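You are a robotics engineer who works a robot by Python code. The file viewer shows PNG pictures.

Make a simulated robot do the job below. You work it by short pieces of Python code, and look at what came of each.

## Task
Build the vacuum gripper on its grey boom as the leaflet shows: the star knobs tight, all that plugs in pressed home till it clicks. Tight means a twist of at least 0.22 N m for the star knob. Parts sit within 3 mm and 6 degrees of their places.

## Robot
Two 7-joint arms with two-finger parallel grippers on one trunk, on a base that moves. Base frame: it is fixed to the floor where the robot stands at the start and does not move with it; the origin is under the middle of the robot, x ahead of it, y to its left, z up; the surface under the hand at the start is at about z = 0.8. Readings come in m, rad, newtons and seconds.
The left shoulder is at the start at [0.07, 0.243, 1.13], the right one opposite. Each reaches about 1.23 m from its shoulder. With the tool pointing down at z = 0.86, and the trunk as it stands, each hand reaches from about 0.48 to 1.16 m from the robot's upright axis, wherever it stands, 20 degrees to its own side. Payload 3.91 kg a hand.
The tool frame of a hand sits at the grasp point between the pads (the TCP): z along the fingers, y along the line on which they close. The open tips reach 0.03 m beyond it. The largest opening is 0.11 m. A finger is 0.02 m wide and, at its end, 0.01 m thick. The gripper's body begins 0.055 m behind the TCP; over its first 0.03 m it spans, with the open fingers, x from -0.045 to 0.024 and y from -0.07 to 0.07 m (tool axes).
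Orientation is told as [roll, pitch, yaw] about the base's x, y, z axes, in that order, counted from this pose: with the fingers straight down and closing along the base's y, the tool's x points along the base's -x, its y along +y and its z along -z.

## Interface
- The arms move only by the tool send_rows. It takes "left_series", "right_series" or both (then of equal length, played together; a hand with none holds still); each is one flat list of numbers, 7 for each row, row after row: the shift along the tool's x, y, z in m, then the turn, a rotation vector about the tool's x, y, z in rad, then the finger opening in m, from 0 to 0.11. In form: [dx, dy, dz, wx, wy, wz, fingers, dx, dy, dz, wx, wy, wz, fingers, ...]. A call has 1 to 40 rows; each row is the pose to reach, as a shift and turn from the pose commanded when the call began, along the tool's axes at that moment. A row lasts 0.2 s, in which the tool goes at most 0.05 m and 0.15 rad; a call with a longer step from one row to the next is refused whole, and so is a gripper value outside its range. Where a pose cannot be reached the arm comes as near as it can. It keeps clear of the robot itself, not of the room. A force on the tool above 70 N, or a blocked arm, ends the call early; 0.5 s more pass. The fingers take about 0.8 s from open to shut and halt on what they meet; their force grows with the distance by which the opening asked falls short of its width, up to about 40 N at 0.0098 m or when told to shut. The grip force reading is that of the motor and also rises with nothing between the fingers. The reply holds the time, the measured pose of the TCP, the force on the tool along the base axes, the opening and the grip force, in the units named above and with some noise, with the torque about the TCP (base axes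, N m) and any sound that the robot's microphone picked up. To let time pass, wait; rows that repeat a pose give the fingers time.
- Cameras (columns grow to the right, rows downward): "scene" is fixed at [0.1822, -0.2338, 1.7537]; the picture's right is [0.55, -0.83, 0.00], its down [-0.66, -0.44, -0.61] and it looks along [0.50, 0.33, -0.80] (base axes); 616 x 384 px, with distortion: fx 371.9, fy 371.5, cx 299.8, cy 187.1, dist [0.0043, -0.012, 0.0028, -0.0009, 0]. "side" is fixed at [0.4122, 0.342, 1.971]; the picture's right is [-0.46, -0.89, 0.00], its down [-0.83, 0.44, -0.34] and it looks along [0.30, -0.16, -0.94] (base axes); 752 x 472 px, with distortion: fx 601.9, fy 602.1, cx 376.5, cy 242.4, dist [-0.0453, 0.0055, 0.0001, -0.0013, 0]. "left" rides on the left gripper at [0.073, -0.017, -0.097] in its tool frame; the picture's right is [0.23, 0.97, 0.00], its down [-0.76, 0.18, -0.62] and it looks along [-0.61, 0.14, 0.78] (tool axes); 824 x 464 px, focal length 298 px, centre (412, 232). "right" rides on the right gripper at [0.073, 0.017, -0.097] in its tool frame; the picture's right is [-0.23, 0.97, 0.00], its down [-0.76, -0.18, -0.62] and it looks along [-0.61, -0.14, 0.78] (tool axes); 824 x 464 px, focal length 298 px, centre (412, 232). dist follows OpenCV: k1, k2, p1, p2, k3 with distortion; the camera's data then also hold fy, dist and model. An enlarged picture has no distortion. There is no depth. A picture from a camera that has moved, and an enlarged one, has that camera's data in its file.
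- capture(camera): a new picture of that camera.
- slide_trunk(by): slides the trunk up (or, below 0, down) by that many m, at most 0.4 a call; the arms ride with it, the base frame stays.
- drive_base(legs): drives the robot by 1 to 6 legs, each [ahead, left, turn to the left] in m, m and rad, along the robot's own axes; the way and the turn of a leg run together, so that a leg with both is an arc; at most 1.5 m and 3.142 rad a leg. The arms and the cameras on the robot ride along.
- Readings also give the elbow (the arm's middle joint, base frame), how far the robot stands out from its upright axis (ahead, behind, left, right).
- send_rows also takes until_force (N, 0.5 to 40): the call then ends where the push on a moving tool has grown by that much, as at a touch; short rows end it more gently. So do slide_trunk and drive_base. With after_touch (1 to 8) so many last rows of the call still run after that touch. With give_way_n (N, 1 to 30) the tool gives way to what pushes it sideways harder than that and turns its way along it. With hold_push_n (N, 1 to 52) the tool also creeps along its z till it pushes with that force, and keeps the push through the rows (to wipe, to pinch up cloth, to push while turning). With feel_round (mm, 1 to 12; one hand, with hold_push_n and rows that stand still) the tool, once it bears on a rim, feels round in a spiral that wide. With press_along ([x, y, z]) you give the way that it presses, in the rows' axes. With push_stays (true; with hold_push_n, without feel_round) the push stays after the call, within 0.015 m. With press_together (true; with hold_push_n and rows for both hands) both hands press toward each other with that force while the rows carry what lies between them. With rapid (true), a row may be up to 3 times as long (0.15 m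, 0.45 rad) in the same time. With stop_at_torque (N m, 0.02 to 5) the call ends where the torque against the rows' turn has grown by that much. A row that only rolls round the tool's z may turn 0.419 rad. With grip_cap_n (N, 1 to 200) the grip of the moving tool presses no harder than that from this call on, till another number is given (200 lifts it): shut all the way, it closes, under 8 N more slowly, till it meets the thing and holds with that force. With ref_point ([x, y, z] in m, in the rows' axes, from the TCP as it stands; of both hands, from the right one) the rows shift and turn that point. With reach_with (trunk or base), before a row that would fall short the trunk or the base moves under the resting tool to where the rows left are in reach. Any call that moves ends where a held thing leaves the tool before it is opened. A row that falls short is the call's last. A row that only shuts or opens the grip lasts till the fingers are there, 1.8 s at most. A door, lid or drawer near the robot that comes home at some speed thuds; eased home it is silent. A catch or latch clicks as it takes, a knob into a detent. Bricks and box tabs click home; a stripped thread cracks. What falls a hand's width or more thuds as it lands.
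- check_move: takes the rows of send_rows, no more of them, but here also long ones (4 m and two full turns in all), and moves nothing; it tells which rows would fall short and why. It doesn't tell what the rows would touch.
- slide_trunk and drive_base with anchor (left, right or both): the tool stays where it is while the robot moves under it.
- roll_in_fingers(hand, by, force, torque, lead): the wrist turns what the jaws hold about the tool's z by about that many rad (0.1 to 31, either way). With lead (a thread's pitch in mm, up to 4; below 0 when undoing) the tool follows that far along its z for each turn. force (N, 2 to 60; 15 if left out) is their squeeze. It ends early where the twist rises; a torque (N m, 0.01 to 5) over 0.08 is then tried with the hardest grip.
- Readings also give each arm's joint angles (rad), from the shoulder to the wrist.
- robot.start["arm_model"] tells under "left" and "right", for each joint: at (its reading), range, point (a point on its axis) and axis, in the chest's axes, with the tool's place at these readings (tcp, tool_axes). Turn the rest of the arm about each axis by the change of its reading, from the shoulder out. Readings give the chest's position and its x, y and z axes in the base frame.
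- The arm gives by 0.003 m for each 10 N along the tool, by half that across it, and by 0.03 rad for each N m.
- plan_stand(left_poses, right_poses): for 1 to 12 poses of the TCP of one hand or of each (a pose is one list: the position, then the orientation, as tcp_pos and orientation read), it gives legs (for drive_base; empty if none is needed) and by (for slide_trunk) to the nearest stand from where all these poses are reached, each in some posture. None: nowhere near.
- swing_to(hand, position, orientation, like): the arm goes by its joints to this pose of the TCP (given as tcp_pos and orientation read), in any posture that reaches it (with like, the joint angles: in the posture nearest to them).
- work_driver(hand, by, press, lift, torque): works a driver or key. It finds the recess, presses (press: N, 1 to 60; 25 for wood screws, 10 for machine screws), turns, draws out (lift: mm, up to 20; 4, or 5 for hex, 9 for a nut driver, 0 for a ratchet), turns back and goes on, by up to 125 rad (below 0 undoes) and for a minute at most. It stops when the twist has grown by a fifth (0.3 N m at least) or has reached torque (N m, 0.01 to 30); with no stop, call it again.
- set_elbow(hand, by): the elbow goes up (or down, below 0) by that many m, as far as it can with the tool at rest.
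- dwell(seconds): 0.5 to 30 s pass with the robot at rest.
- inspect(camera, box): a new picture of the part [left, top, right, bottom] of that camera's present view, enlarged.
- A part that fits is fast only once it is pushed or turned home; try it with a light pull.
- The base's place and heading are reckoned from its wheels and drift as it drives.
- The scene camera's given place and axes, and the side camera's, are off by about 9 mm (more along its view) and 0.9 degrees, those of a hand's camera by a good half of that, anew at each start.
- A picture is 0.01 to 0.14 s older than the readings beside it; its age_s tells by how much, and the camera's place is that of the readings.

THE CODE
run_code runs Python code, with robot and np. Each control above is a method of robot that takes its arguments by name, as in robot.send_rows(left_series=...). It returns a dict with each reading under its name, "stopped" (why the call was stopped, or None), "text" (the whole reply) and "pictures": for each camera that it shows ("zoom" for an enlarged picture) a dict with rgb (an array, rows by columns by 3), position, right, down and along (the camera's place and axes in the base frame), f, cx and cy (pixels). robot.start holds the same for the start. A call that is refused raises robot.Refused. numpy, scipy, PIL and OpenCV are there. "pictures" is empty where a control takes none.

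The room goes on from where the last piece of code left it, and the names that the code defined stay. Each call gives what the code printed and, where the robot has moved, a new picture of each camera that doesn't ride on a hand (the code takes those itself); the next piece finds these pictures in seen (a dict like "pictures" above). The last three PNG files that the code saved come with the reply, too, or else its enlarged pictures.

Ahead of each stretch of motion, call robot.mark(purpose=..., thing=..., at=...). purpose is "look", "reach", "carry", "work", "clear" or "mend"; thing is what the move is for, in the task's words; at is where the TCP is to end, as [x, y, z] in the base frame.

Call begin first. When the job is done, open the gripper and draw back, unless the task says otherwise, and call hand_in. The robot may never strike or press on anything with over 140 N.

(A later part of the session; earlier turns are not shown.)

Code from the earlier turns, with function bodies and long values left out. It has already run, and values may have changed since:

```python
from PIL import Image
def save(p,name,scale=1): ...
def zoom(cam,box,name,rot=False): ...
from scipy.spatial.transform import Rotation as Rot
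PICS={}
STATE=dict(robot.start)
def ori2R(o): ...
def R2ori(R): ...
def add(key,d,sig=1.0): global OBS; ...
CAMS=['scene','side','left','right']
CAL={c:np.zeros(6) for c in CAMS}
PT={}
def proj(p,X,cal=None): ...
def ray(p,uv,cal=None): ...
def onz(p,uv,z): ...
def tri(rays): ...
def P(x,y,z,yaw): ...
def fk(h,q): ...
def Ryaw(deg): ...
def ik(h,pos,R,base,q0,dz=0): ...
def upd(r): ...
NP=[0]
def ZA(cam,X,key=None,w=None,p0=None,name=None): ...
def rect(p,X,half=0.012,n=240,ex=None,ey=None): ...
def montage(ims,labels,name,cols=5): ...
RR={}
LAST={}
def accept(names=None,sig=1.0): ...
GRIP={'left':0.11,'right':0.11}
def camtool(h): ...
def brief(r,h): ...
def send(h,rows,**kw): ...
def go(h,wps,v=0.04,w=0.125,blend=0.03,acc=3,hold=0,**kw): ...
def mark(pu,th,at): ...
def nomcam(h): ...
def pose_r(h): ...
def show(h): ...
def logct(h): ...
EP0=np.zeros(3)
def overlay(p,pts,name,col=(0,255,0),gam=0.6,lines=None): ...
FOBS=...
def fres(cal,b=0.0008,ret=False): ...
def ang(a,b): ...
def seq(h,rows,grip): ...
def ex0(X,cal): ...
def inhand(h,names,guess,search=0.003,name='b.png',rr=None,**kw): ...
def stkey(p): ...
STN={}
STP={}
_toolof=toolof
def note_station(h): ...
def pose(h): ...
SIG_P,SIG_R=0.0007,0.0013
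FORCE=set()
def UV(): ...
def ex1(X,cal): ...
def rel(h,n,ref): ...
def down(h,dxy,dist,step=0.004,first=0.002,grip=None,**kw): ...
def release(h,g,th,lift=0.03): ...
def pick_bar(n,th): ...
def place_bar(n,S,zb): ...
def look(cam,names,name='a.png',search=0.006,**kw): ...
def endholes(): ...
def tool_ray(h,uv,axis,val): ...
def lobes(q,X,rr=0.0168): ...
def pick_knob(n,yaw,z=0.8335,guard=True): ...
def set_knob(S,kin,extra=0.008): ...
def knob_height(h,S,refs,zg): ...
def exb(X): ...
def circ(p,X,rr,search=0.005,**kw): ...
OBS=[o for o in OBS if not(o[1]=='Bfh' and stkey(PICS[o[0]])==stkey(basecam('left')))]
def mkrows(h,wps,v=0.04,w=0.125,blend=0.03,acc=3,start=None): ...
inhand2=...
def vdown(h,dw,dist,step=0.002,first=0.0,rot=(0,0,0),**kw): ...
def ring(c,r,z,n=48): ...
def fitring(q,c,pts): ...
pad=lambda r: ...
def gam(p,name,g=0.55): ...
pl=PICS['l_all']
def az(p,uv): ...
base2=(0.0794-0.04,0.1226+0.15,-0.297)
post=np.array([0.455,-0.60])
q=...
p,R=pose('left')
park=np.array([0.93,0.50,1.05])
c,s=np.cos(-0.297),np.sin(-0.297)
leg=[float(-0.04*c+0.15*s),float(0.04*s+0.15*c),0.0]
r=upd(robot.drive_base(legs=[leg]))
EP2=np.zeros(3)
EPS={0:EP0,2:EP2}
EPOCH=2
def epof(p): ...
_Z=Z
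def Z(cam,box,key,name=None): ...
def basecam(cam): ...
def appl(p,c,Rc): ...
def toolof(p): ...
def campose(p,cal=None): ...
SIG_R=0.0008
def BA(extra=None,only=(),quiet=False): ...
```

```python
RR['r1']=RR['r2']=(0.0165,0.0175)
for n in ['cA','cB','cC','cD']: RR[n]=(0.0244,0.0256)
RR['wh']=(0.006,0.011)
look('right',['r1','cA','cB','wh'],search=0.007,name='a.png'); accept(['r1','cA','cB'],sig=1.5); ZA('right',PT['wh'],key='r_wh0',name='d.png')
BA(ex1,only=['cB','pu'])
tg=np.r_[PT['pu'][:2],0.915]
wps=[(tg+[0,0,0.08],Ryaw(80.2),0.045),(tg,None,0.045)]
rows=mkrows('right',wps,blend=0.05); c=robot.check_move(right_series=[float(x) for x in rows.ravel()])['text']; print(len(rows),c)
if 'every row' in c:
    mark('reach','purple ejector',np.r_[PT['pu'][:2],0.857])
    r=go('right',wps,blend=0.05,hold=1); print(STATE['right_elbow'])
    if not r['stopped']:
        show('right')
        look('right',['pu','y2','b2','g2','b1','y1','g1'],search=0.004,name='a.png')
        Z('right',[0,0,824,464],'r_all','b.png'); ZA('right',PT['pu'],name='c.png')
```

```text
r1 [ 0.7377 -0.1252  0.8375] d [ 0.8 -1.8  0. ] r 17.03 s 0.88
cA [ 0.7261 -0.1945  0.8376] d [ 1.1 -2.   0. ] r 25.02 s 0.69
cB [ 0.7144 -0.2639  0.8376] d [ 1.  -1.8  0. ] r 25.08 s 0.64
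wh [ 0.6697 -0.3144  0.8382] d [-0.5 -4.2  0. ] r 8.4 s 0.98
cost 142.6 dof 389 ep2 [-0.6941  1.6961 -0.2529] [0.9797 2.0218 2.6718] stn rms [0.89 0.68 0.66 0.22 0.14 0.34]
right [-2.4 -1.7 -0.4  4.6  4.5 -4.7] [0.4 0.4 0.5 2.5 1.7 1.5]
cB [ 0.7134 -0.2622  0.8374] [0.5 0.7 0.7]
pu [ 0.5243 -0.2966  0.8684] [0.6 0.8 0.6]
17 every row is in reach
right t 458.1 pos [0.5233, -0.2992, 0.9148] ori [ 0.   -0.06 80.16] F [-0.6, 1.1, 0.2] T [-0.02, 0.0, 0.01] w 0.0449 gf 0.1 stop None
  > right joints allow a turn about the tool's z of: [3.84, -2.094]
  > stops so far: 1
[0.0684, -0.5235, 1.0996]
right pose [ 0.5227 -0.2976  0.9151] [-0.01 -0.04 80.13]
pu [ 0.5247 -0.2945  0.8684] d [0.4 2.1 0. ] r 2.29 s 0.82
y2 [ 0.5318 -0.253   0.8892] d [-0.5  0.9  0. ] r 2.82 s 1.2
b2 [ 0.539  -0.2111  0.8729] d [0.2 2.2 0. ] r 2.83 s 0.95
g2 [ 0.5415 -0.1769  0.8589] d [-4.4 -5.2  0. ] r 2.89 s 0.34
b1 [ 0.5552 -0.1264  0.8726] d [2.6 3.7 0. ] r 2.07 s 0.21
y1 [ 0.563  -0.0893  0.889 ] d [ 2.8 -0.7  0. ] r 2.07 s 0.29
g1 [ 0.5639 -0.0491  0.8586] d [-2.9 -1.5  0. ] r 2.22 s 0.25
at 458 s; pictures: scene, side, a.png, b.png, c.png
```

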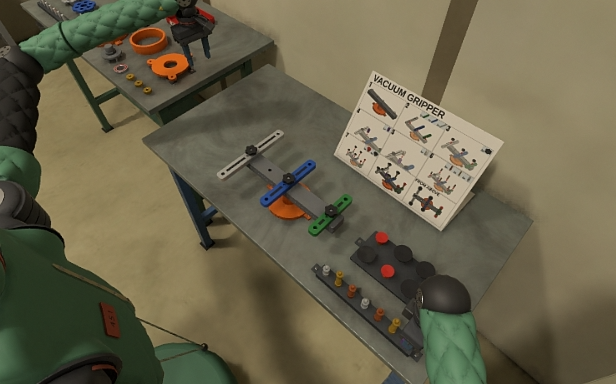

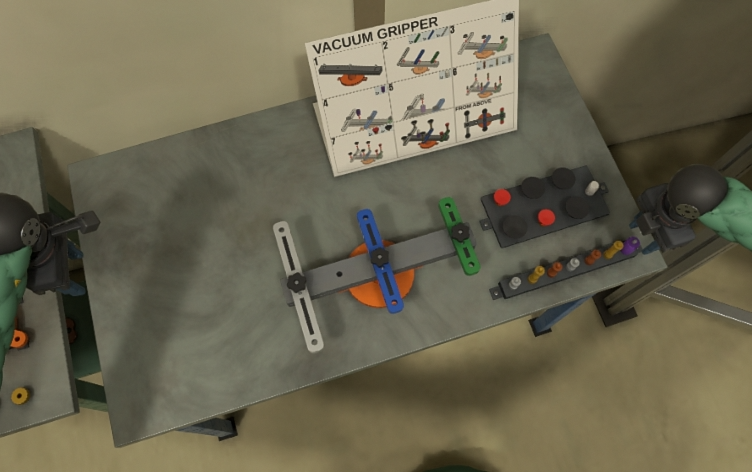

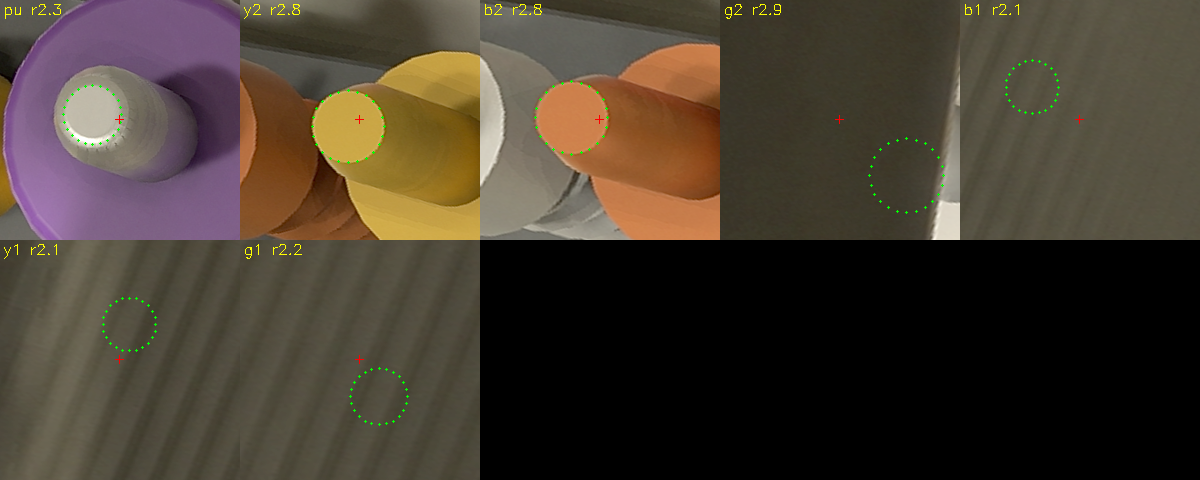

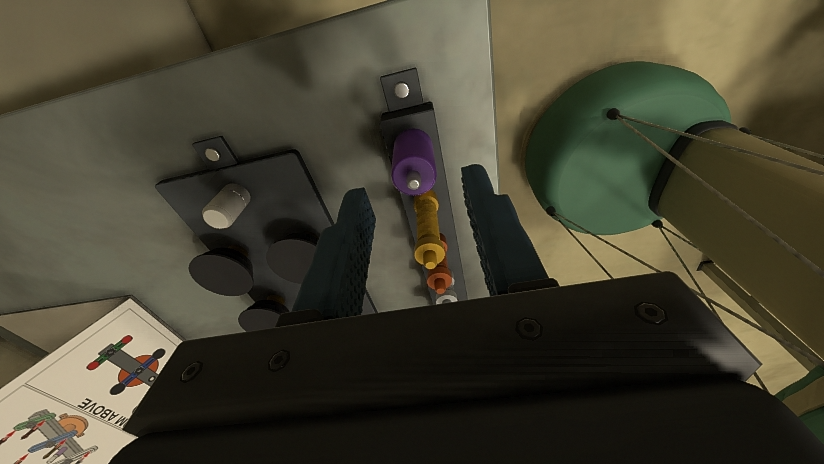

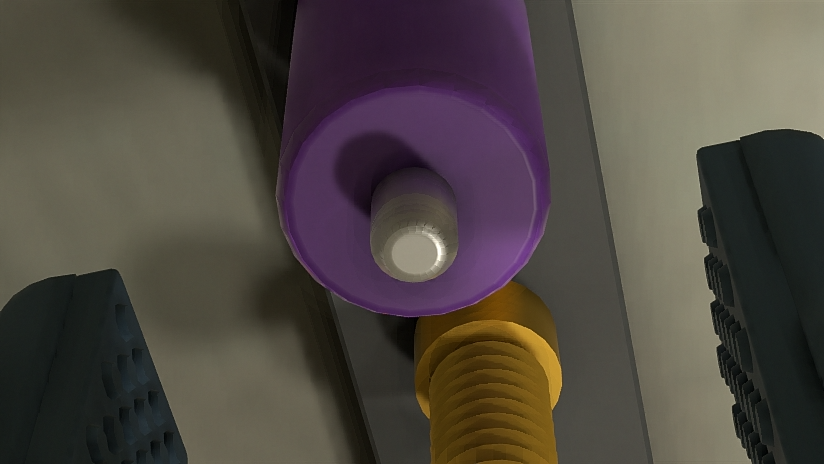

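```python
kz='right_%d'%NP[0]; FOBS+=[(kz,1,-1,0.0449,(116,269),2),(kz,1,1,0.0449,(697,151),2)]
accept(['pu','y2','b2'],sig=2)
for n_ in ['g1','g2','y1','y2','b1','b2']: RR[n_]=(0.0026,0.003)
RR['pu']=(0.0019,0.0023); RR['wh']=(0.007,0.009)
PT['wh']=np.array([0.6692,-0.3125,0.8382])
look('right',['wh','cB','cD','cA'],search=0.005,name='a.png'); accept(['wh','cB'],sig=2); ZA('right',PT['wh'],key='r_wh1',name='b.png')
BA(ex1,only=['pu','y2','b2','wh','cB'])
tg=np.r_[PT['pu'][:2],0.855]
go('right',[(tg+[0,0,0.03],Ryaw(80.2),0.04),(tg,None,0.038)],v=0.025,acc=2,blend=0.015,hold=1)
show('right'); look('right',['pu','y2','wh','cB','cD'],search=0.003,name='c.png')
```

```text
wh [ 0.6733 -0.3073  0.8382] d [4.1 5.2 0. ] r 8.2 s 1.06
cB [ 0.7151 -0.2594  0.8374] d [1.7 2.7 0. ] r 25.14 s 1.09
cD [ 0.6452 -0.2478  0.8376] d [0.9 2.  0. ] r 25.1 s 0.59
cA [ 0.7269 -0.1901  0.8374] d [1.8 2.6 0. ] r 24.91 s 0.62
cost 149.3 dof 403 ep2 [-0.5361  0.9834 -0.5168] [0.7019 1.3947 1.9194] stn rms [0.88 0.68 0.66 0.22 0.14 0.36]
right [-2.6 -1.7 -0.1  5.9  5.2 -3.4] [0.3 0.4 0.4 2.  1.4 1.2]
pu [ 0.5246 -0.296   0.8688] [0.4 0.5 0.4]
y2 [ 0.532  -0.2544  0.8891] [0.4 0.5 0.4]
b2 [ 0.5389 -0.2131  0.8731] [0.4 0.5 0.4]
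wh [ 0.67   -0.3097  0.8407] [0.9 0.6 1. ]
cB [ 0.7134 -0.2615  0.8379] [0.4 0.5 0.5]
right t 459.3 pos [0.5245, -0.2969, 0.8565] ori [ 0.29 -0.06 80.16] F [0.1, 0.2, 0.3] T [0.02, 0.0, 0.0] w 0.0384 gf 0.0 stop None
  > right joints allow a turn about the tool's z of: [3.84, -2.094]
  > stops so far: 1
right pose [ 0.5237 -0.2962  0.8559] [ 0.28  0.01 80.14]
pu [ 0.5255 -0.2944  0.8688] d [0.9 1.7 0. ] r 2.3 s 0.6
y2 [ 0.5294 -0.2552  0.8891] d [-2.5 -0.8  0. ] r 2.72 s 0.24
wh [ 0.6722 -0.3093  0.8407] d [2.2 0.4 0. ] r 8.1 s 1.18
cB [ 0.7157 -0.2606  0.8379] d [2.3 1.  0. ] r 25.16 s 0.81
cD [ 0.6462 -0.2487  0.8378] d [1.8 0.9 0. ] r 25.12 s 0.48
at 459 s; pictures: scene, side, a.png, b.png, c.png
```

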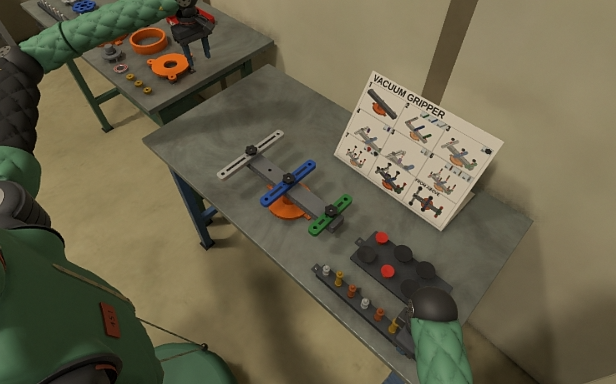

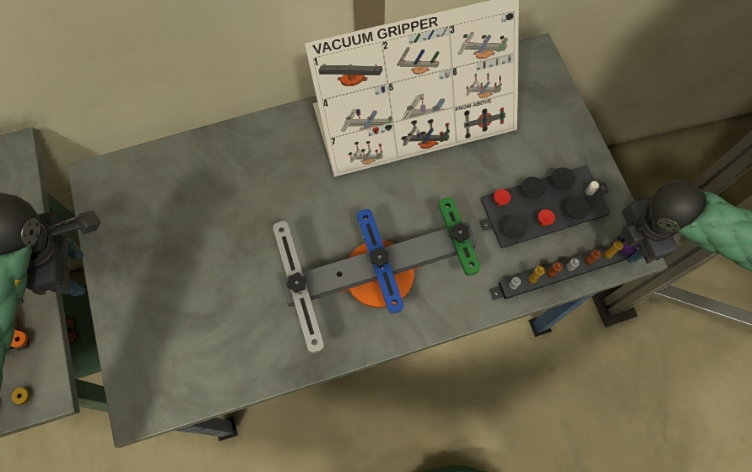

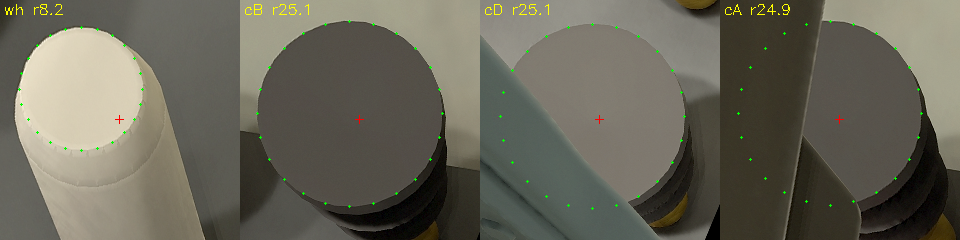

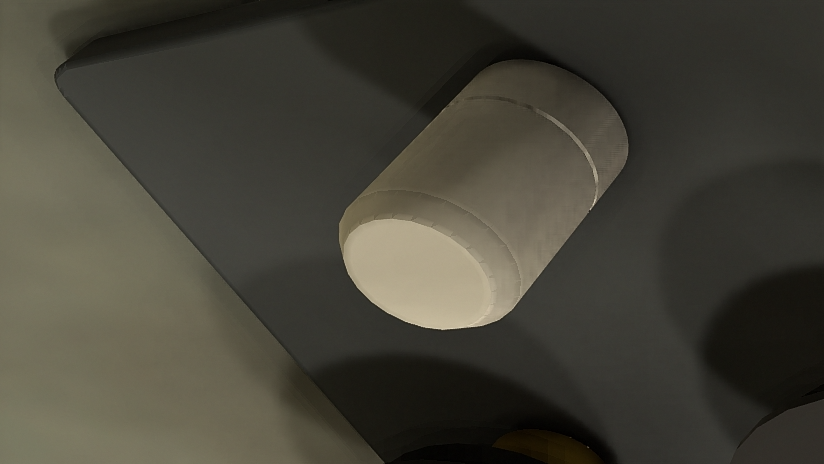

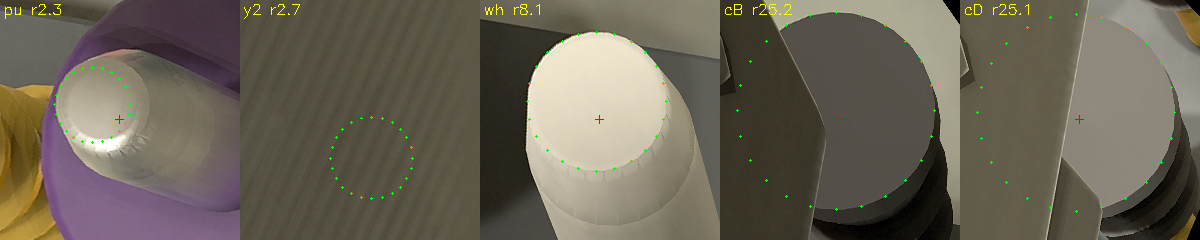

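```python
accept(['wh'],sig=2); accept(['cB'],sig=4)
PT['put']=PT['pu']-[0,0,0.0098]; RR['put']=(0.0115,0.0132); look('right',['put'],search=0.003,name='a.png')
BA(ex1,quiet=True,only=['wh']); p,R=show('right')
look('right',['put'],search=0.003,name='a.png'); k=R.T@(LAST['put'][2]-p); print('ejector top in tool',k*1000)
send('right',[[k[0],k[1],0,0,0,0,0.032]]+[[k[0],k[1],0,0,0,0,0.0]]*4)
p,R=show('right'); zt0=k[2]; up=R.T@np.array([0,0,1.])
ein=inhand2('right','put',np.array([0,0,zt0]),up,name='b.png')
Z('right',[330,110,510,290],'r_pu','c.png');
```

```text
put [ 0.5258 -0.2945  0.859 ] d [1.2 1.5 0. ] r 12.35 s 0.89
wh [ 0.6698 -0.3097  0.8412] [0.9 0.6 0.8]
right pose [ 0.5232 -0.296   0.8554] [ 0.29  0.01 80.14]
put [ 0.5251 -0.2948  0.859 ] d [0.5 1.2 0. ] r 12.25 s 0.9
ejector top in tool [-1.523 -1.626 -3.662]
right t 460.6 pos [0.5268, -0.2954, 0.855] ori [ 0.4   0.06 80.16] F [0.3, 0.6, 0.4] T [0.05, 0.0, 0.01] w 0.0246 gf 40.5 stop None
  > right joints allow a turn about the tool's z of: [3.84, -2.094]
  > stops so far: 1
right pose [ 0.5255 -0.295   0.8551] [ 0.31  0.07 80.07]
put tool mm [-0.4039 -0.1407 -3.6633] 0.012260027542319425 0.9429861519483084
at 461 s; pictures: scene, side, a.png, b.png, c.png
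```

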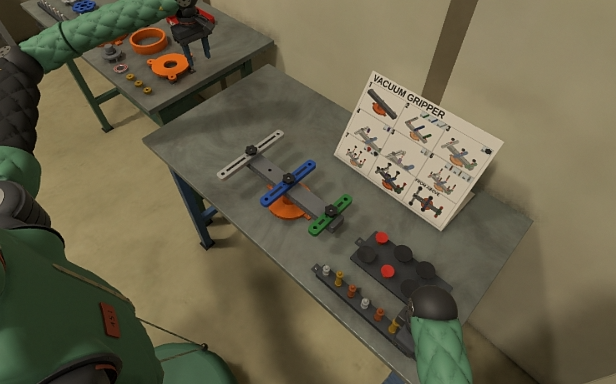

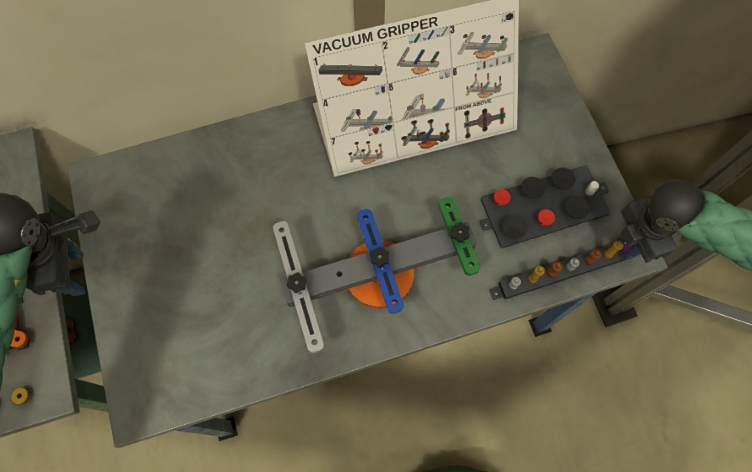

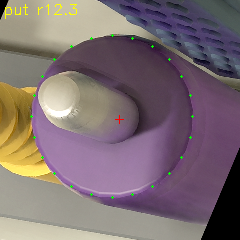

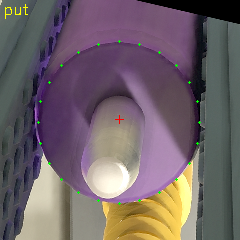

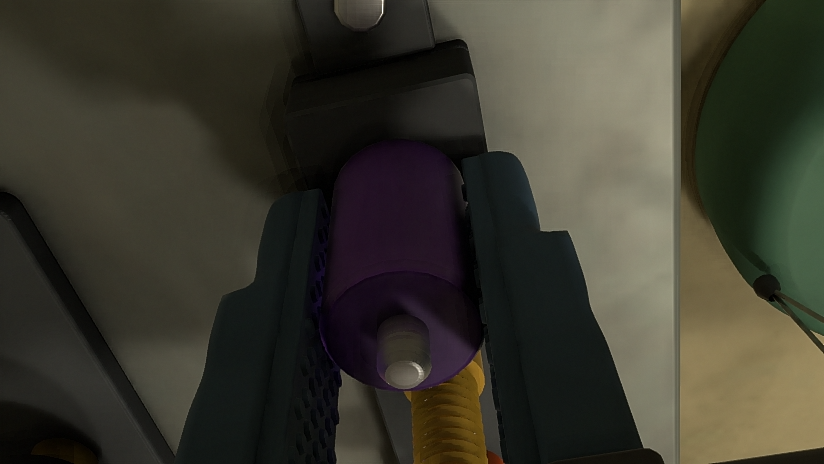

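```python
for i in '123':
    PT['N'+i]=np.r_[PT['S'+i][:2],0.9152]; RR['N'+i]=RR['K1']
_exb=exb
def exb(X):
    r=list(_exb(X))
    for i in '123':
        if 'N'+i in X: r+=list((X['N'+i]-X['S'+i])[:2]/0.00025)+[(X['N'+i][2]-X['H'][2]-0.0323)/0.0003]
    return np.array(r)
p,R=pose('right'); tg=PT['H']+[0,0,0.079]
mark('carry','purple ejector',PT['H']+[0,0,0.037])
rows=mkrows('right',[(p+[0,0,0.135],None,0),(np.r_[tg[:2],0.995],Ryaw(80.2),0),(tg,None,0)],blend=0.05,acc=4)
send('right',np.r_[rows,rows[-1:]]); print(STATE['right_elbow'])
p,R=show('right')
ein=inhand2('right','put',ein,up,name='b.png')
look('right',['H','N1','N2','Wnh','Wfh','Bnh','Bfh'],search=0.004,name='a.png')
Z('right',[0,0,824,464],'r_all','c.png');
```

```text
right t 465.5 pos [0.7297, 0.2537, 0.9638] ori [-0.17 -0.11 80.04] F [-0.8, -0.2, -0.8] T [-0.02, -0.02, 0.02] w 0.0246 gf 39.8 stop None
  > right joints allow a turn about the tool's z of: [3.142, -2.793]
  > stops so far: 1
[0.5296, -0.2123, 1.1103]
right pose [0.7291 0.254  0.9642] [-0.2  -0.08 80.03]
put tool mm [-0.4126 -0.124  -3.6632] 0.012248450594775334 1.0663339271640935
H [0.7308 0.2532 0.8831] d [ 0.5 -0.3  0. ] r 5.28 s 1.21
N1 [0.7443 0.3327 0.9152] d [0.6 0.3 0. ] r 4.39 s 0.89
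N2 out
Wnh [0.6324 0.3515 0.8988] d [0.3 0.4 0. ] r 5.27 s 1.52
Wfh [0.8571 0.3137 0.8988] d [2.2 0.6 0. ] r 5.26 s 1.39
Bnh out
Bfh [0.805  0.1587 0.8991] d [ 1.1 -0.5  0. ] r 5.29 s 0.91
at 466 s; pictures: scene, side, b.png, a.png, c.png
```

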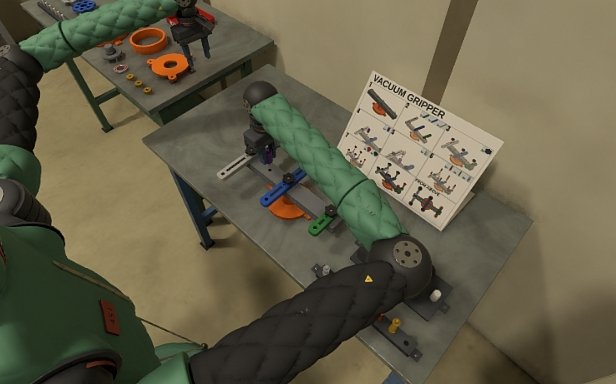

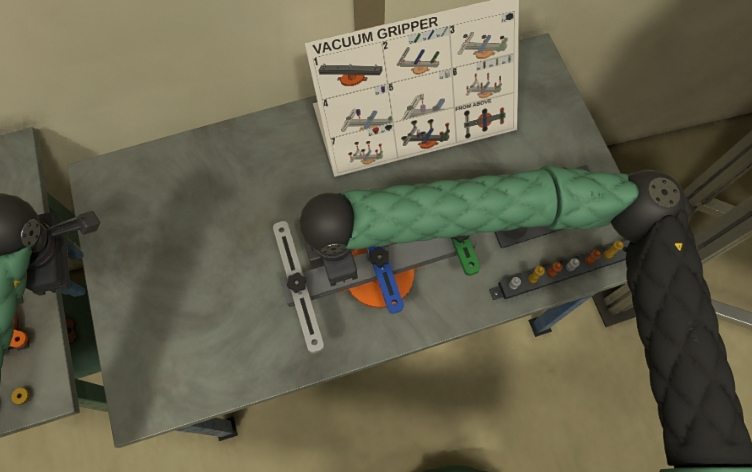

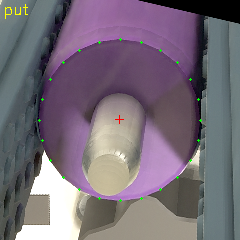

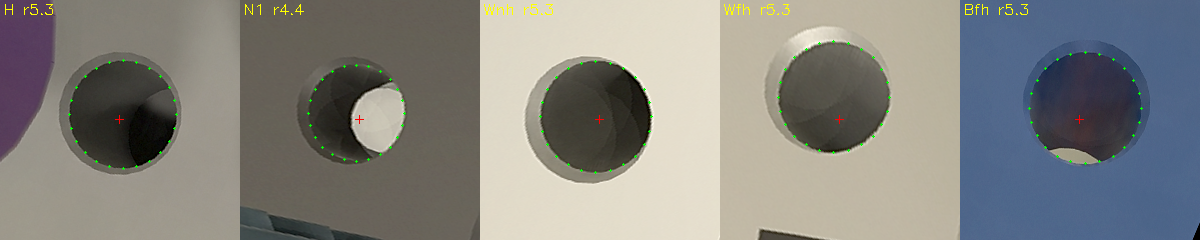

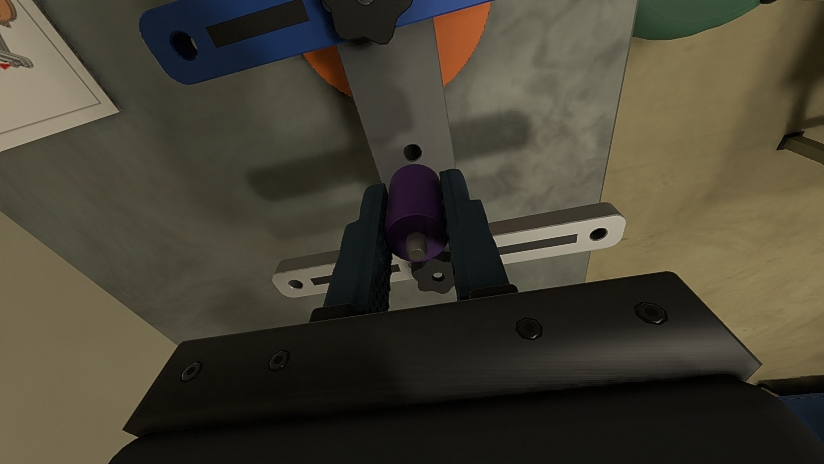

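```python
accept(sig=1.5); BA(ex1,only=['H','Wfh','Wnh'])
p,R=show('right'); ein=inhand2('right','put',ein,up,name='b.png')
q=ZA('scene',p+R@[0,0,0.04]); bot=p+R@(ein-0.04*up)
overlay(q,[bot-[0,0,k*0.005] for k in range(4)],'a.png',lines=[ring(bot,0.013,bot[2])])
def aim(h,T,tip):
    p,R=pose(h); X=p+R@tip; d=np.asarray(T)-X; print('target - tip (mm)',np.round(d*1000,2)); return d
tipE=ein-0.04*up
aim('right',PT['H']+[0,0,0.0008],tipE); print(R@up)
```

```text
cost 155.4 dof 415 ep2 [-1.0051  0.9236 -0.1676] [0.3988 0.8405 1.1149] stn rms [0.87 0.68 0.66 0.21 0.14 0.36]
right [-2.6 -1.9  0.2  4.8  4.8 -3. ] [0.3 0.3 0.4 1.7 1.3 1. ]
H [0.7302 0.2535 0.8832] [0.1 0.1 0.3]
Wnh [0.6324 0.351  0.8992] [0.2 0.5 0.4]
right pose [0.7285 0.2544 0.9638] [-0.2  -0.08 80.05]
put tool mm [-0.3345 -0.0895 -3.6629] 0.012221971472928403 1.0634068273318313
target - tip (mm) [  1.17  -1.21 -43.41]
[-0.0093 -0.0012  1.    ]
at 466 s; pictures: b.png, a.png
```

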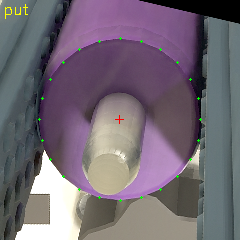

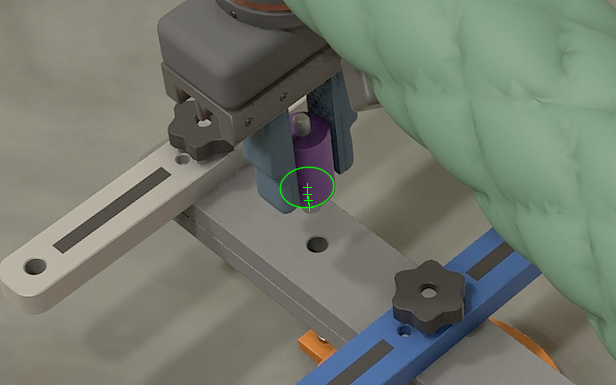

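```python
def approach(h,T,tip,up,gap,v=0.015):
    p,R=pose(h); a=R@up; Q=Rot.from_rotvec(np.cross(a,[0,0,1.])).as_matrix(); Rn=Q@R
    tg=np.asarray(T)+[0,0,gap]-Rn@tip
    mid=np.r_[tg[:2],p[2]+0.45*(tg[2]-p[2])]
    return go(h,[(mid,Rn,None),(tg,None,None)],v=v,acc=2,blend=0.005,hold=1)
def refs(h,names,search=0.003,name='a.png',smin=0.75,dmax=0.003):
    look(h,names,search=search,name=name); ok=[n for n in LAST if LAST[n][4]>smin and np.linalg.norm(LAST[n][2]-PT[n])<dmax]
    if ok: accept(ok,sig=1.5); BA(ex1,quiet=True)
    print('used',ok); return ok
TH=lambda:PT['H']+[0,0,0.0008]
approach('right',TH(),tipE,up,0.017)
refs('right',['N1','Wnh','Wfh','Bfh']); show('right'); d=aim('right',TH(),tipE)
ZA('scene',PT['H'],name='b.png');
```

```text
right t 466.5 pos [0.7321, 0.253, 0.9375] ori [ 0.29  0.23 80.27] F [-0.8, 0.3, -1.3] T [-0.02, 0.03, 0.0] w 0.0246 gf 40.2 stop None
  > right joints allow a turn about the tool's z of: [3.142, -2.793]
  > stops so far: 1
N1 [0.7437 0.3311 0.9152] d [ 0.1 -1.3  0. ] r 4.26 s 0.25
Wnh [0.6329 0.3502 0.8992] d [ 0.5 -0.8  0. ] r 5.2 s 1.47
Wfh [0.8563 0.3135 0.8988] d [1.4 0.4 0. ] r 5.2 s 1.35
Bfh [0.8042 0.1592 0.8992] d [ 0.3 -0.1  0. ] r 5.25 s 0.98
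used ['Wnh', 'Wfh', 'Bfh']
right pose [0.7308 0.2535 0.9376] [ 0.28  0.27 80.14]
target - tip (mm) [ -0.77  -0.13 -17.27]
at 467 s; pictures: scene, side, a.png, b.png
```

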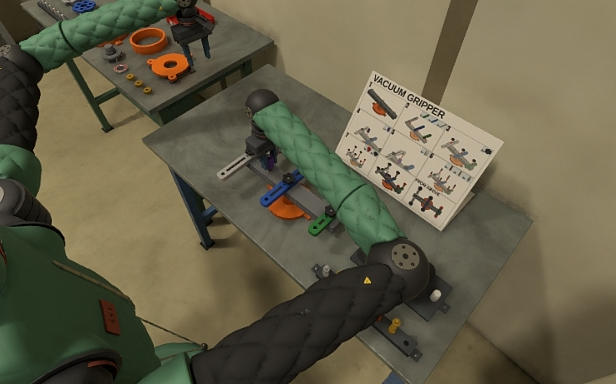

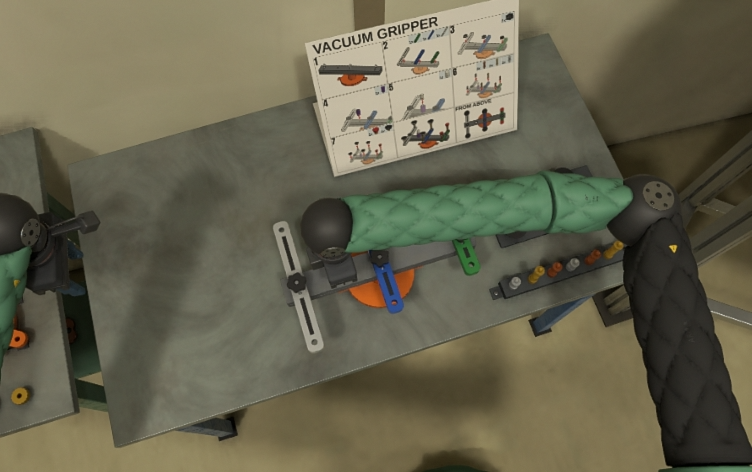

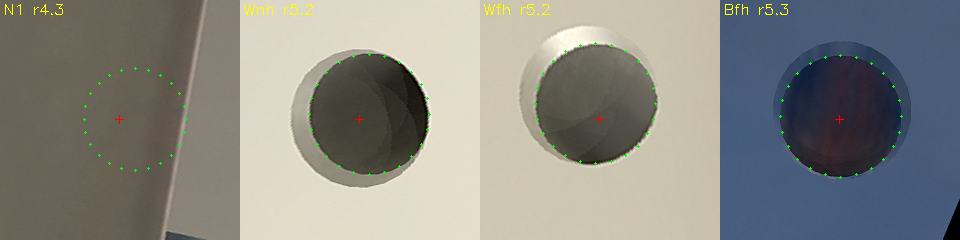

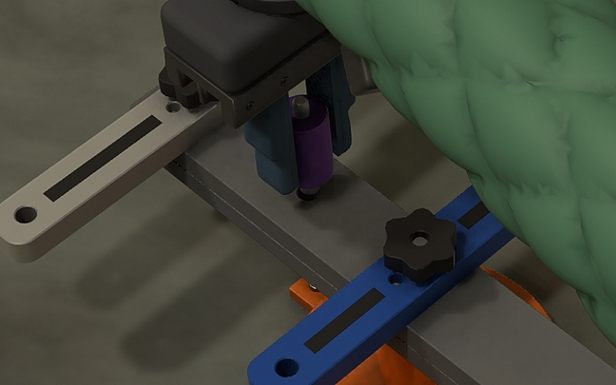

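```python
mark('work','purple ejector',PT['H']+[0,0,0.037])
vdown('right',d,0.020,step=0.002,first=0.001,until_force=8)
refs('right',['Wnh','Wfh','Bfh']); show('right'); d=aim('right',TH(),tipE)
ZA('scene',PT['H'],name='b.png');
```

```text
right t 469.4 pos [0.7321, 0.2539, 0.9205] ori [ 0.23  0.   80.21] F [2.4, 3.2, 0.3] T [0.06, -0.03, -0.01] w 0.0249 gf 40.1 stop stopped in row 11 (right hand): the force on the tool changed by as much as was asked; the commanded pose now lies on the row's line, as far along as the tool got
  > right joints allow a turn about the tool's z of: [3.142, -2.793]
  > heard: snap
  > stops so far: 1
  > stopped in row 11 (right hand): the force on the tool changed by as much as was asked; the commanded pose now lies on the row's line, as far along as the tool got
Wnh [0.631  0.3509 0.8991] d [-1.3  0.1  0. ] r 4.9 s 0.61
Wfh [0.8531 0.3131 0.8992] d [-2.3 -0.3  0. ] r 4.92 s 0.32
Bfh [0.8036 0.1594 0.8993] d [-0.2  0.   0. ] r 5.26 s 1.11
used ['Bfh']
right pose [0.73   0.2544 0.9209] [ 0.2  -0.01 80.21]
target - tip (mm) [ 0.02 -1.27 -0.53]
at 469 s; pictures: scene, side, a.png, b.png
```

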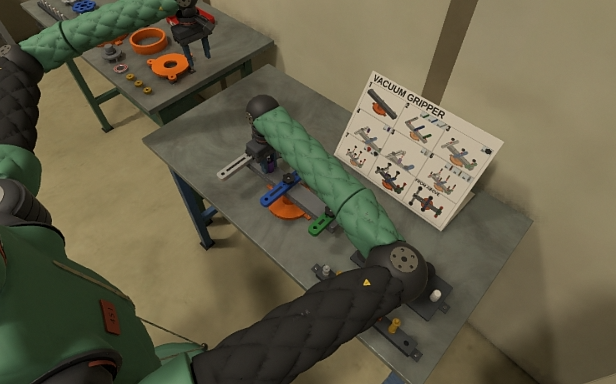

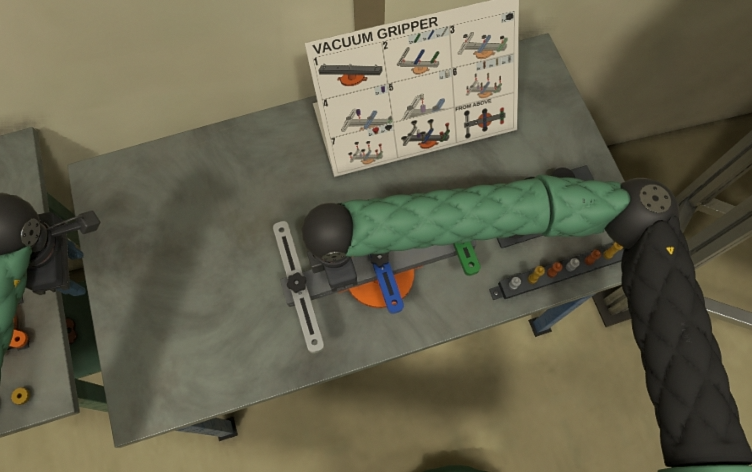

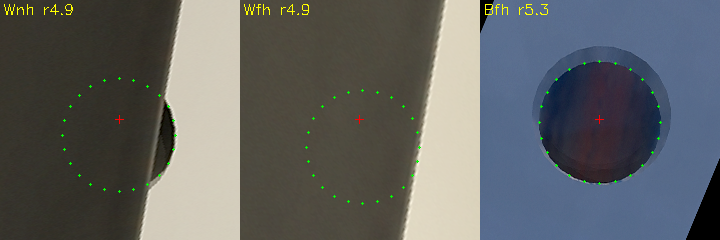

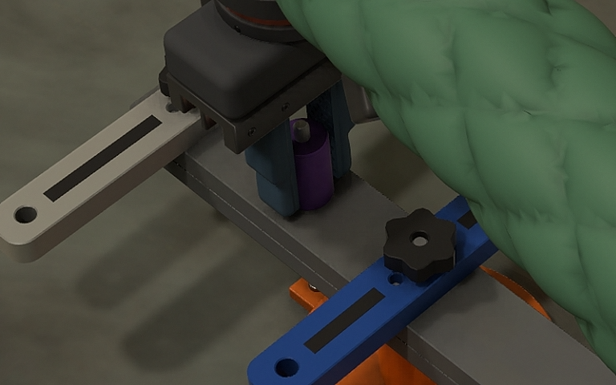

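```python
def pull(h,dz=0.0016):
    f0=np.array(STATE[h+'_force']); p,R=pose(h); lat=np.r_[f0[:2]*0.0001,0] if np.linalg.norm(f0[:2])>2.5 else np.zeros(3)
    d=R.T@(lat+[0,0,dz+max(0,f0[2])*0.0003])
    r=send(h,[list(d)+[0,0,0,GRIP[h]]]*4); return r
r=pull('right'); print(r['text'][-400:])
```

```text
right t 470.2 pos [0.7321, 0.2539, 0.9205] ori [ 0.23  0.11 80.21] F [2.4, 2.6, -5.3] T [0.06, -0.06, -0.01] w 0.0249 gf 39.7 stop None
  > right joints allow a turn about the tool's z of: [3.142, -2.793]
  > stops so far: 1
1, -1.635, -0.15]
right_elbow: [0.5249, -0.2062, 1.0848]
right joints allow a turn about the tool's z of: [3.142, -2.793]
trunk travel left (down, up): [-0.57, 0.37]
robot x, y, heading: [0.0373, 0.2717, -0.296]
stands out: [0.762, 0.27, 0.846, 0.376]
chest position: [0.0508, 0.2715, 1.1244]
chest axes: [[0.9573, -0.289, -0.0097], [0.289, 0.9573, -0.0053], [0.0108, 0.0023, 0.9999]]
stops so far: 1
at 470 s; pictures: scene, side
```

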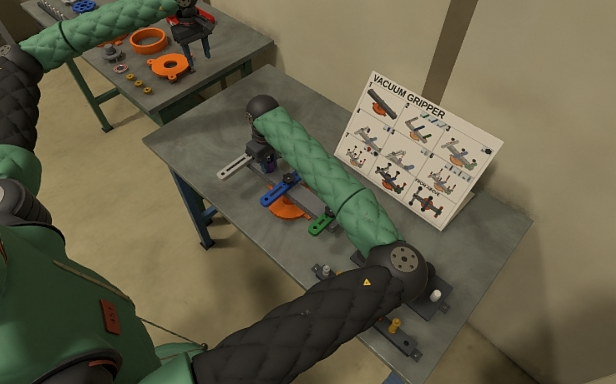

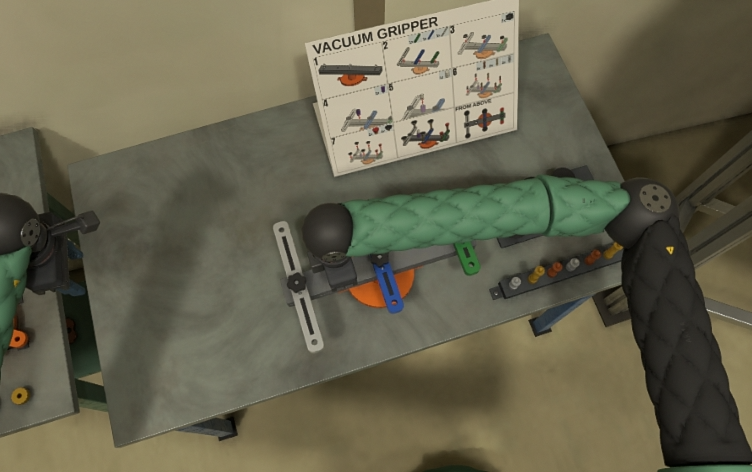

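```python
q=PICS['r_wh1']
print('sil bottom',fitring(q,PT['wh'],[(490,67),(560,64),(610,100),(629,145)]))
print('sil shoulder',fitring(q,PT['wh'],[(372,191),(440,197),(490,228),(521,280)]))
release('right',0.04,'purple ejector')
p,R=pose('right'); tg=np.r_[PT['wh'][:2],0.885]
mark('reach','white silencer',np.r_[PT['wh'][:2],0.845])
go('right',[(p+[0,0,0.075],None,0.04),(np.r_[tg[:2],0.975],Ryaw(80.2),0.036),(tg,None,0.036)],blend=0.04,hold=1); print(STATE['right_elbow'])
show('right'); RR['wh']=(0.0074,0.0084)
look('right',['wh','cB','cD','y2','b2','g2','b1','y1'],search=0.003,name='a.png')
Z('right',[0,0,824,464],'r_all','b.png'); ZA('right',PT['wh'],name='c.png');
```

```text
sil bottom (array([  9.8, 807. ]), np.float64(1.2))
sil shoulder (array([ 10.3, 838.4]), np.float64(2.0))
right t 471.9 pos [0.7305, 0.2522, 0.9211] ori [ 0.23  0.11 80.21] F [0.7, -0.4, -0.2] T [-0.01, 0.03, -0.01] w 0.0395 gf 0.1 stop None
  > right joints allow a turn about the tool's z of: [3.142, -2.793]
  > stops so far: 1
right t 475.6 pos [0.6803, -0.231, 0.98] ori [ 0.   -0.11 79.98] F [0.0, -0.3, 0.0] T [0.0, 0.02, -0.05] w 0.0365 gf 0.1 stop stopped in row 17 (right hand): the arm was blocked; the commanded pose is now the measured one
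  > right joints allow a turn about the tool's z of: [3.665, -2.094]
  > the right forearm leant on something, up to 39 N
  > stops so far: 2
  > stopped in row 17 (right hand): the arm was blocked; the commanded pose is now the measured one
[0.2404, -0.4857, 1.1119]
right pose [ 0.6788 -0.2309  0.9806] [-0.05 -0.06 80.04]
wh out
cB [ 0.7137 -0.2616  0.8381] d [ 0.2 -0.3  0. ] r 25.16 s 0.75
cD [ 0.6447 -0.2495  0.838 ] d [ 0.3 -0.   0. ] r 24.99 s 0.83
y2 out
b2 [ 0.5387 -0.2129  0.8733] d [-0.3  0.1  0. ] r 2.81 s 1.37
g2 [ 0.5458 -0.1713  0.8593] d [-0.1  0.2  0. ] r 2.82 s 1.64
b1 [ 0.5528 -0.1295  0.873 ] d [0.1 0.5 0. ] r 2.82 s 1.38
y1 [ 0.5601 -0.0881  0.8894] d [-0.2  0.3  0. ] r 2.81 s 1.27
at 476 s; pictures: scene, side, a.png, b.png, c.png
```

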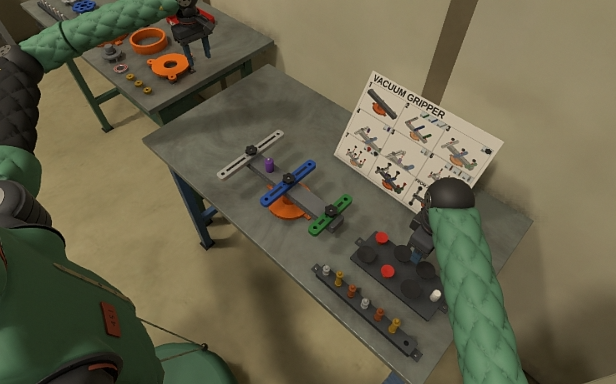

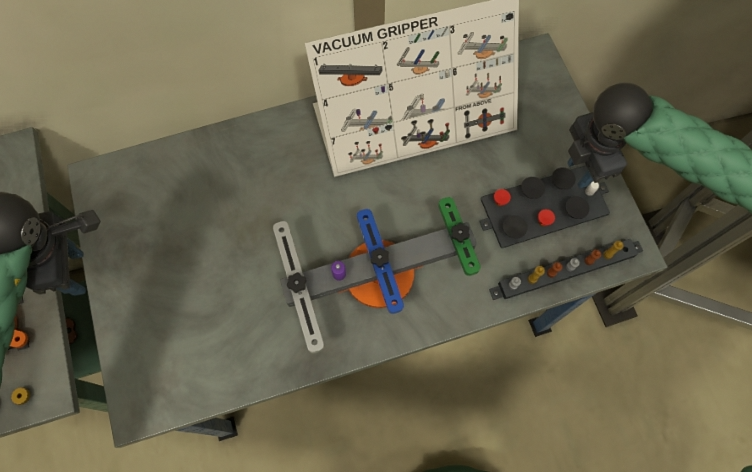

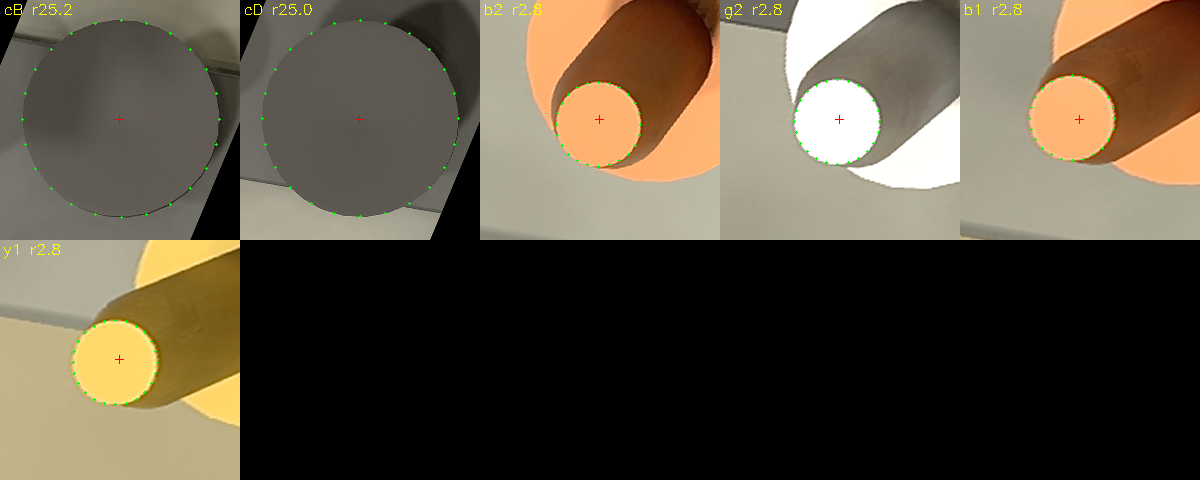

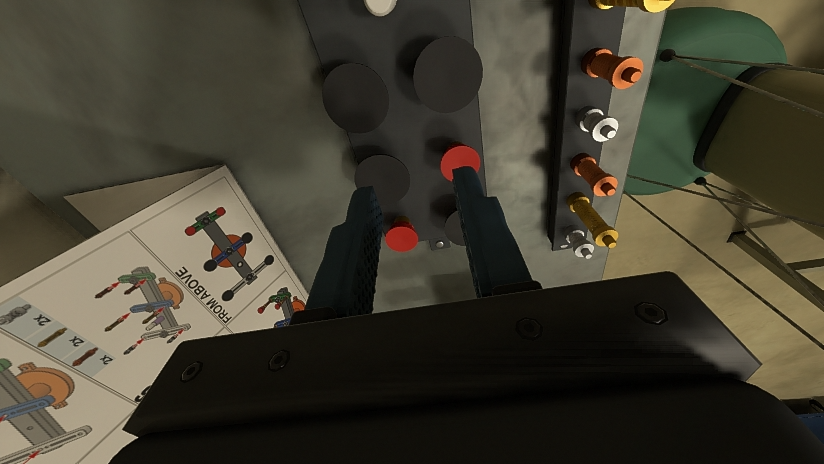

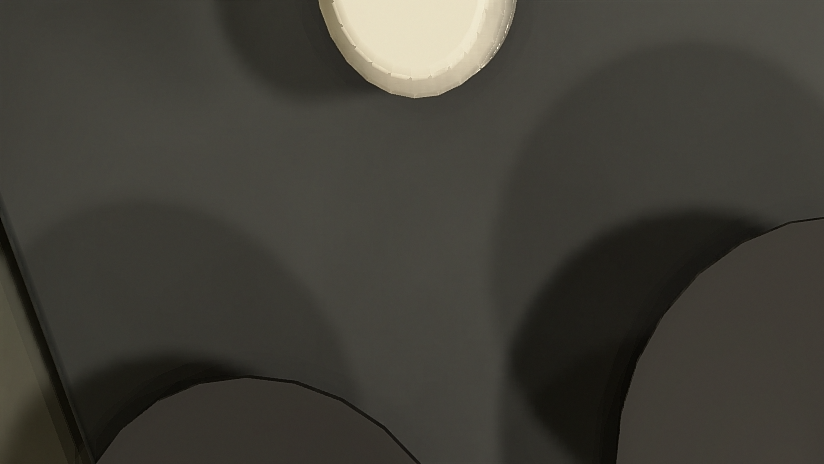

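```python
accept([n for n in LAST],sig=1.5); GRIP['right']=0.036
print(STATE['right_joint angles'])
wr=np.array([0.92,0.76,1.24]); dz=np.array([0.35,-0.5,0])-[wr[0],wr[1],0]; dz/=np.linalg.norm(dz); el=np.radians(8)
zl=dz*np.cos(el)+[0,0,np.sin(el)]; xl=-dz*np.sin(el)+[0,0,np.cos(el)]; Rl=np.stack([xl,np.cross(zl,xl),zl],1)
tg=wr+0.19*zl; wps=[(tg,Rl,0.11)]
rows=mkrows('left',wps); c=robot.check_move(left_series=[float(x) for x in rows.ravel()])['text']; print(len(rows),c)
if 'every row' in c:
    mark('look','frame beside the table that the right arm touched',tg)
    go('left',wps,hold=1); print(STATE['left_elbow']); pose('left')
    q=Z('left',[0,0,824,464],'l_look'); Image.fromarray(np.asarray(q['rgb'])).save('a.png')
    gam(Z('left',[280,0,560,200],'l_look2'),'b.png',0.7)
```

```text
[1.518, 0.951, -1.401, 1.861, 1.573, -1.693, -0.787]
16 every row is in reach
left t 479.1 pos [0.8426, 0.5883, 1.2685] ori [ 179.74   81.99 -114.48] F [0.5, -0.2, -0.2] T [0.0, 0.01, -0.01] w 0.11 gf 0.1 stop None
  > left joints allow a turn about the tool's z of: [1.745, -4.363]
  > stops so far: 2
[0.4662, 0.9419, 1.1098]
at 479 s; pictures: scene, side, a.png, b.png
```

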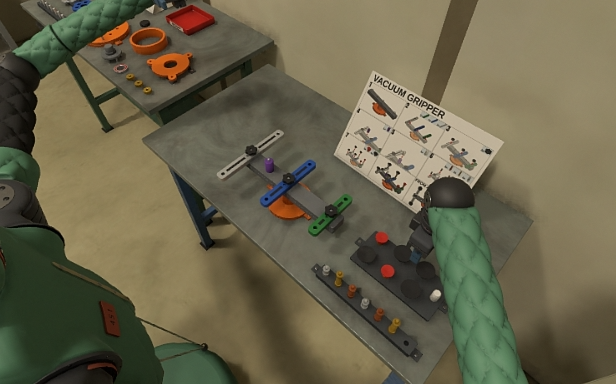

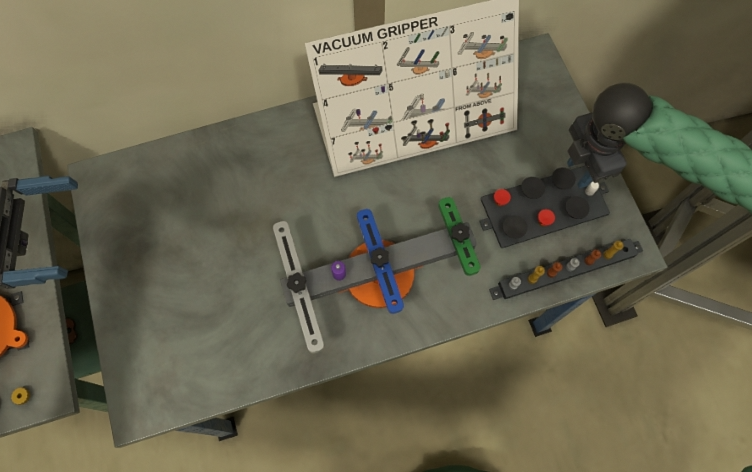

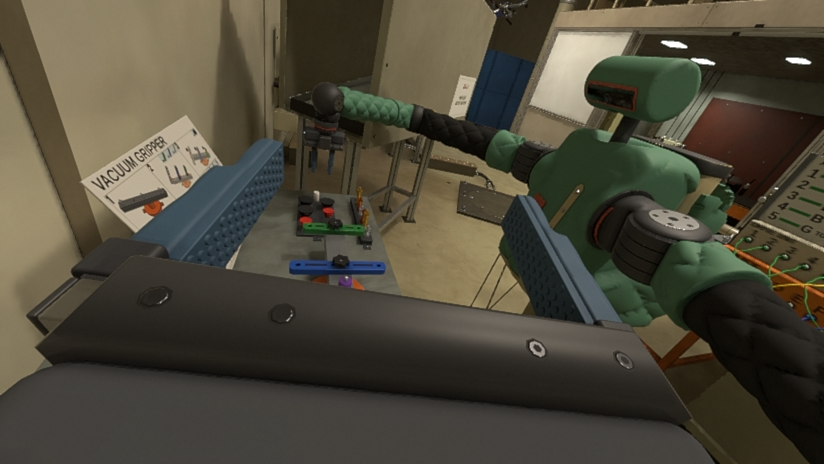

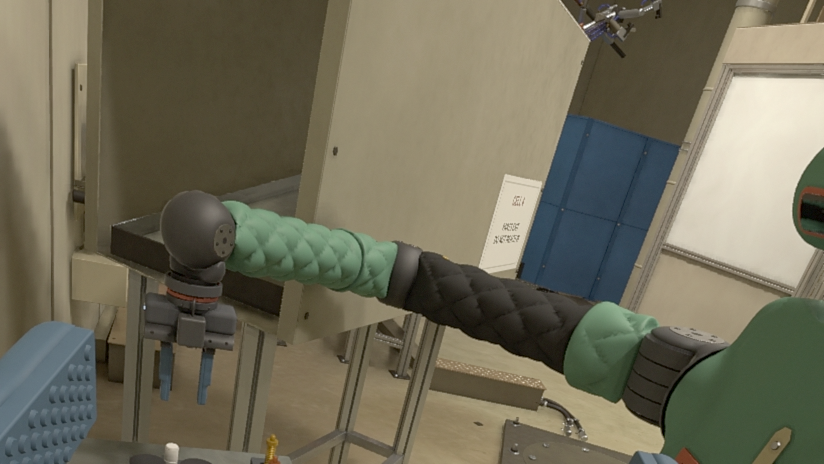

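```python
gam(Z('left',[355,70,455,150],'l_look3'),'a.png',0.7)
Image.fromarray(np.clip((np.asarray(pl['rgb'])/255.)**.6*290,0,255).astype(np.uint8)).crop((764,424,824,464)).resize((900,600),Image.BICUBIC).save('b.png')
q=PICS['l_look2']
for zb in (0.96,0.98,1.0,1.02):
    print(zb,[onz(q,uv,zb).round(3)[:2] for uv in [(280,345),(298,343),(400,318)]])
for uv in [(280,345),(300,220),(330,0),(348,0),(298,343)]: print(uv,az(q,uv))
for uv in [(800,463),(823,451)]: print(uv,az(pl,uv), campose(pl)[0])
```

```text
0.96 [array([ 0.453, -0.488]), array([ 0.41, -0.51]), array([ 0.053, -0.787])]
0.98 [array([ 0.477, -0.424]), array([ 0.437, -0.445]), array([ 0.099, -0.706])]
1.0 [array([ 0.501, -0.36 ]), array([ 0.464, -0.38 ]), array([ 0.145, -0.626])]
1.02 [array([ 0.526, -0.297]), array([ 0.49 , -0.315]), array([ 0.191, -0.546])]
(280, 345) (array([0.8974, 0.6803]), np.float64(-110.8), np.float64(-16.3))
(300, 220) (array([0.8974, 0.6803]), np.float64(-110.9), np.float64(-7.1))
(330, 0) (array([0.8974, 0.6803]), np.float64(-110.5), np.float64(6.3))
(348, 0) (array([0.8974, 0.6803]), np.float64(-111.7), np.float64(6.6))
(298, 343) (array([0.8974, 0.6803]), np.float64(-112.2), np.float64(-15.9))
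(800, 463) (array([0.7818, 0.0143]), np.float64(-130.6), np.float64(-4.4)) [0.7818 0.0143 1.0348]
(823, 451) (array([0.7818, 0.0143]), np.float64(-128.4), np.float64(-5.3)) [0.7818 0.0143 1.0348]
at 479 s; pictures: a.png, b.png
```

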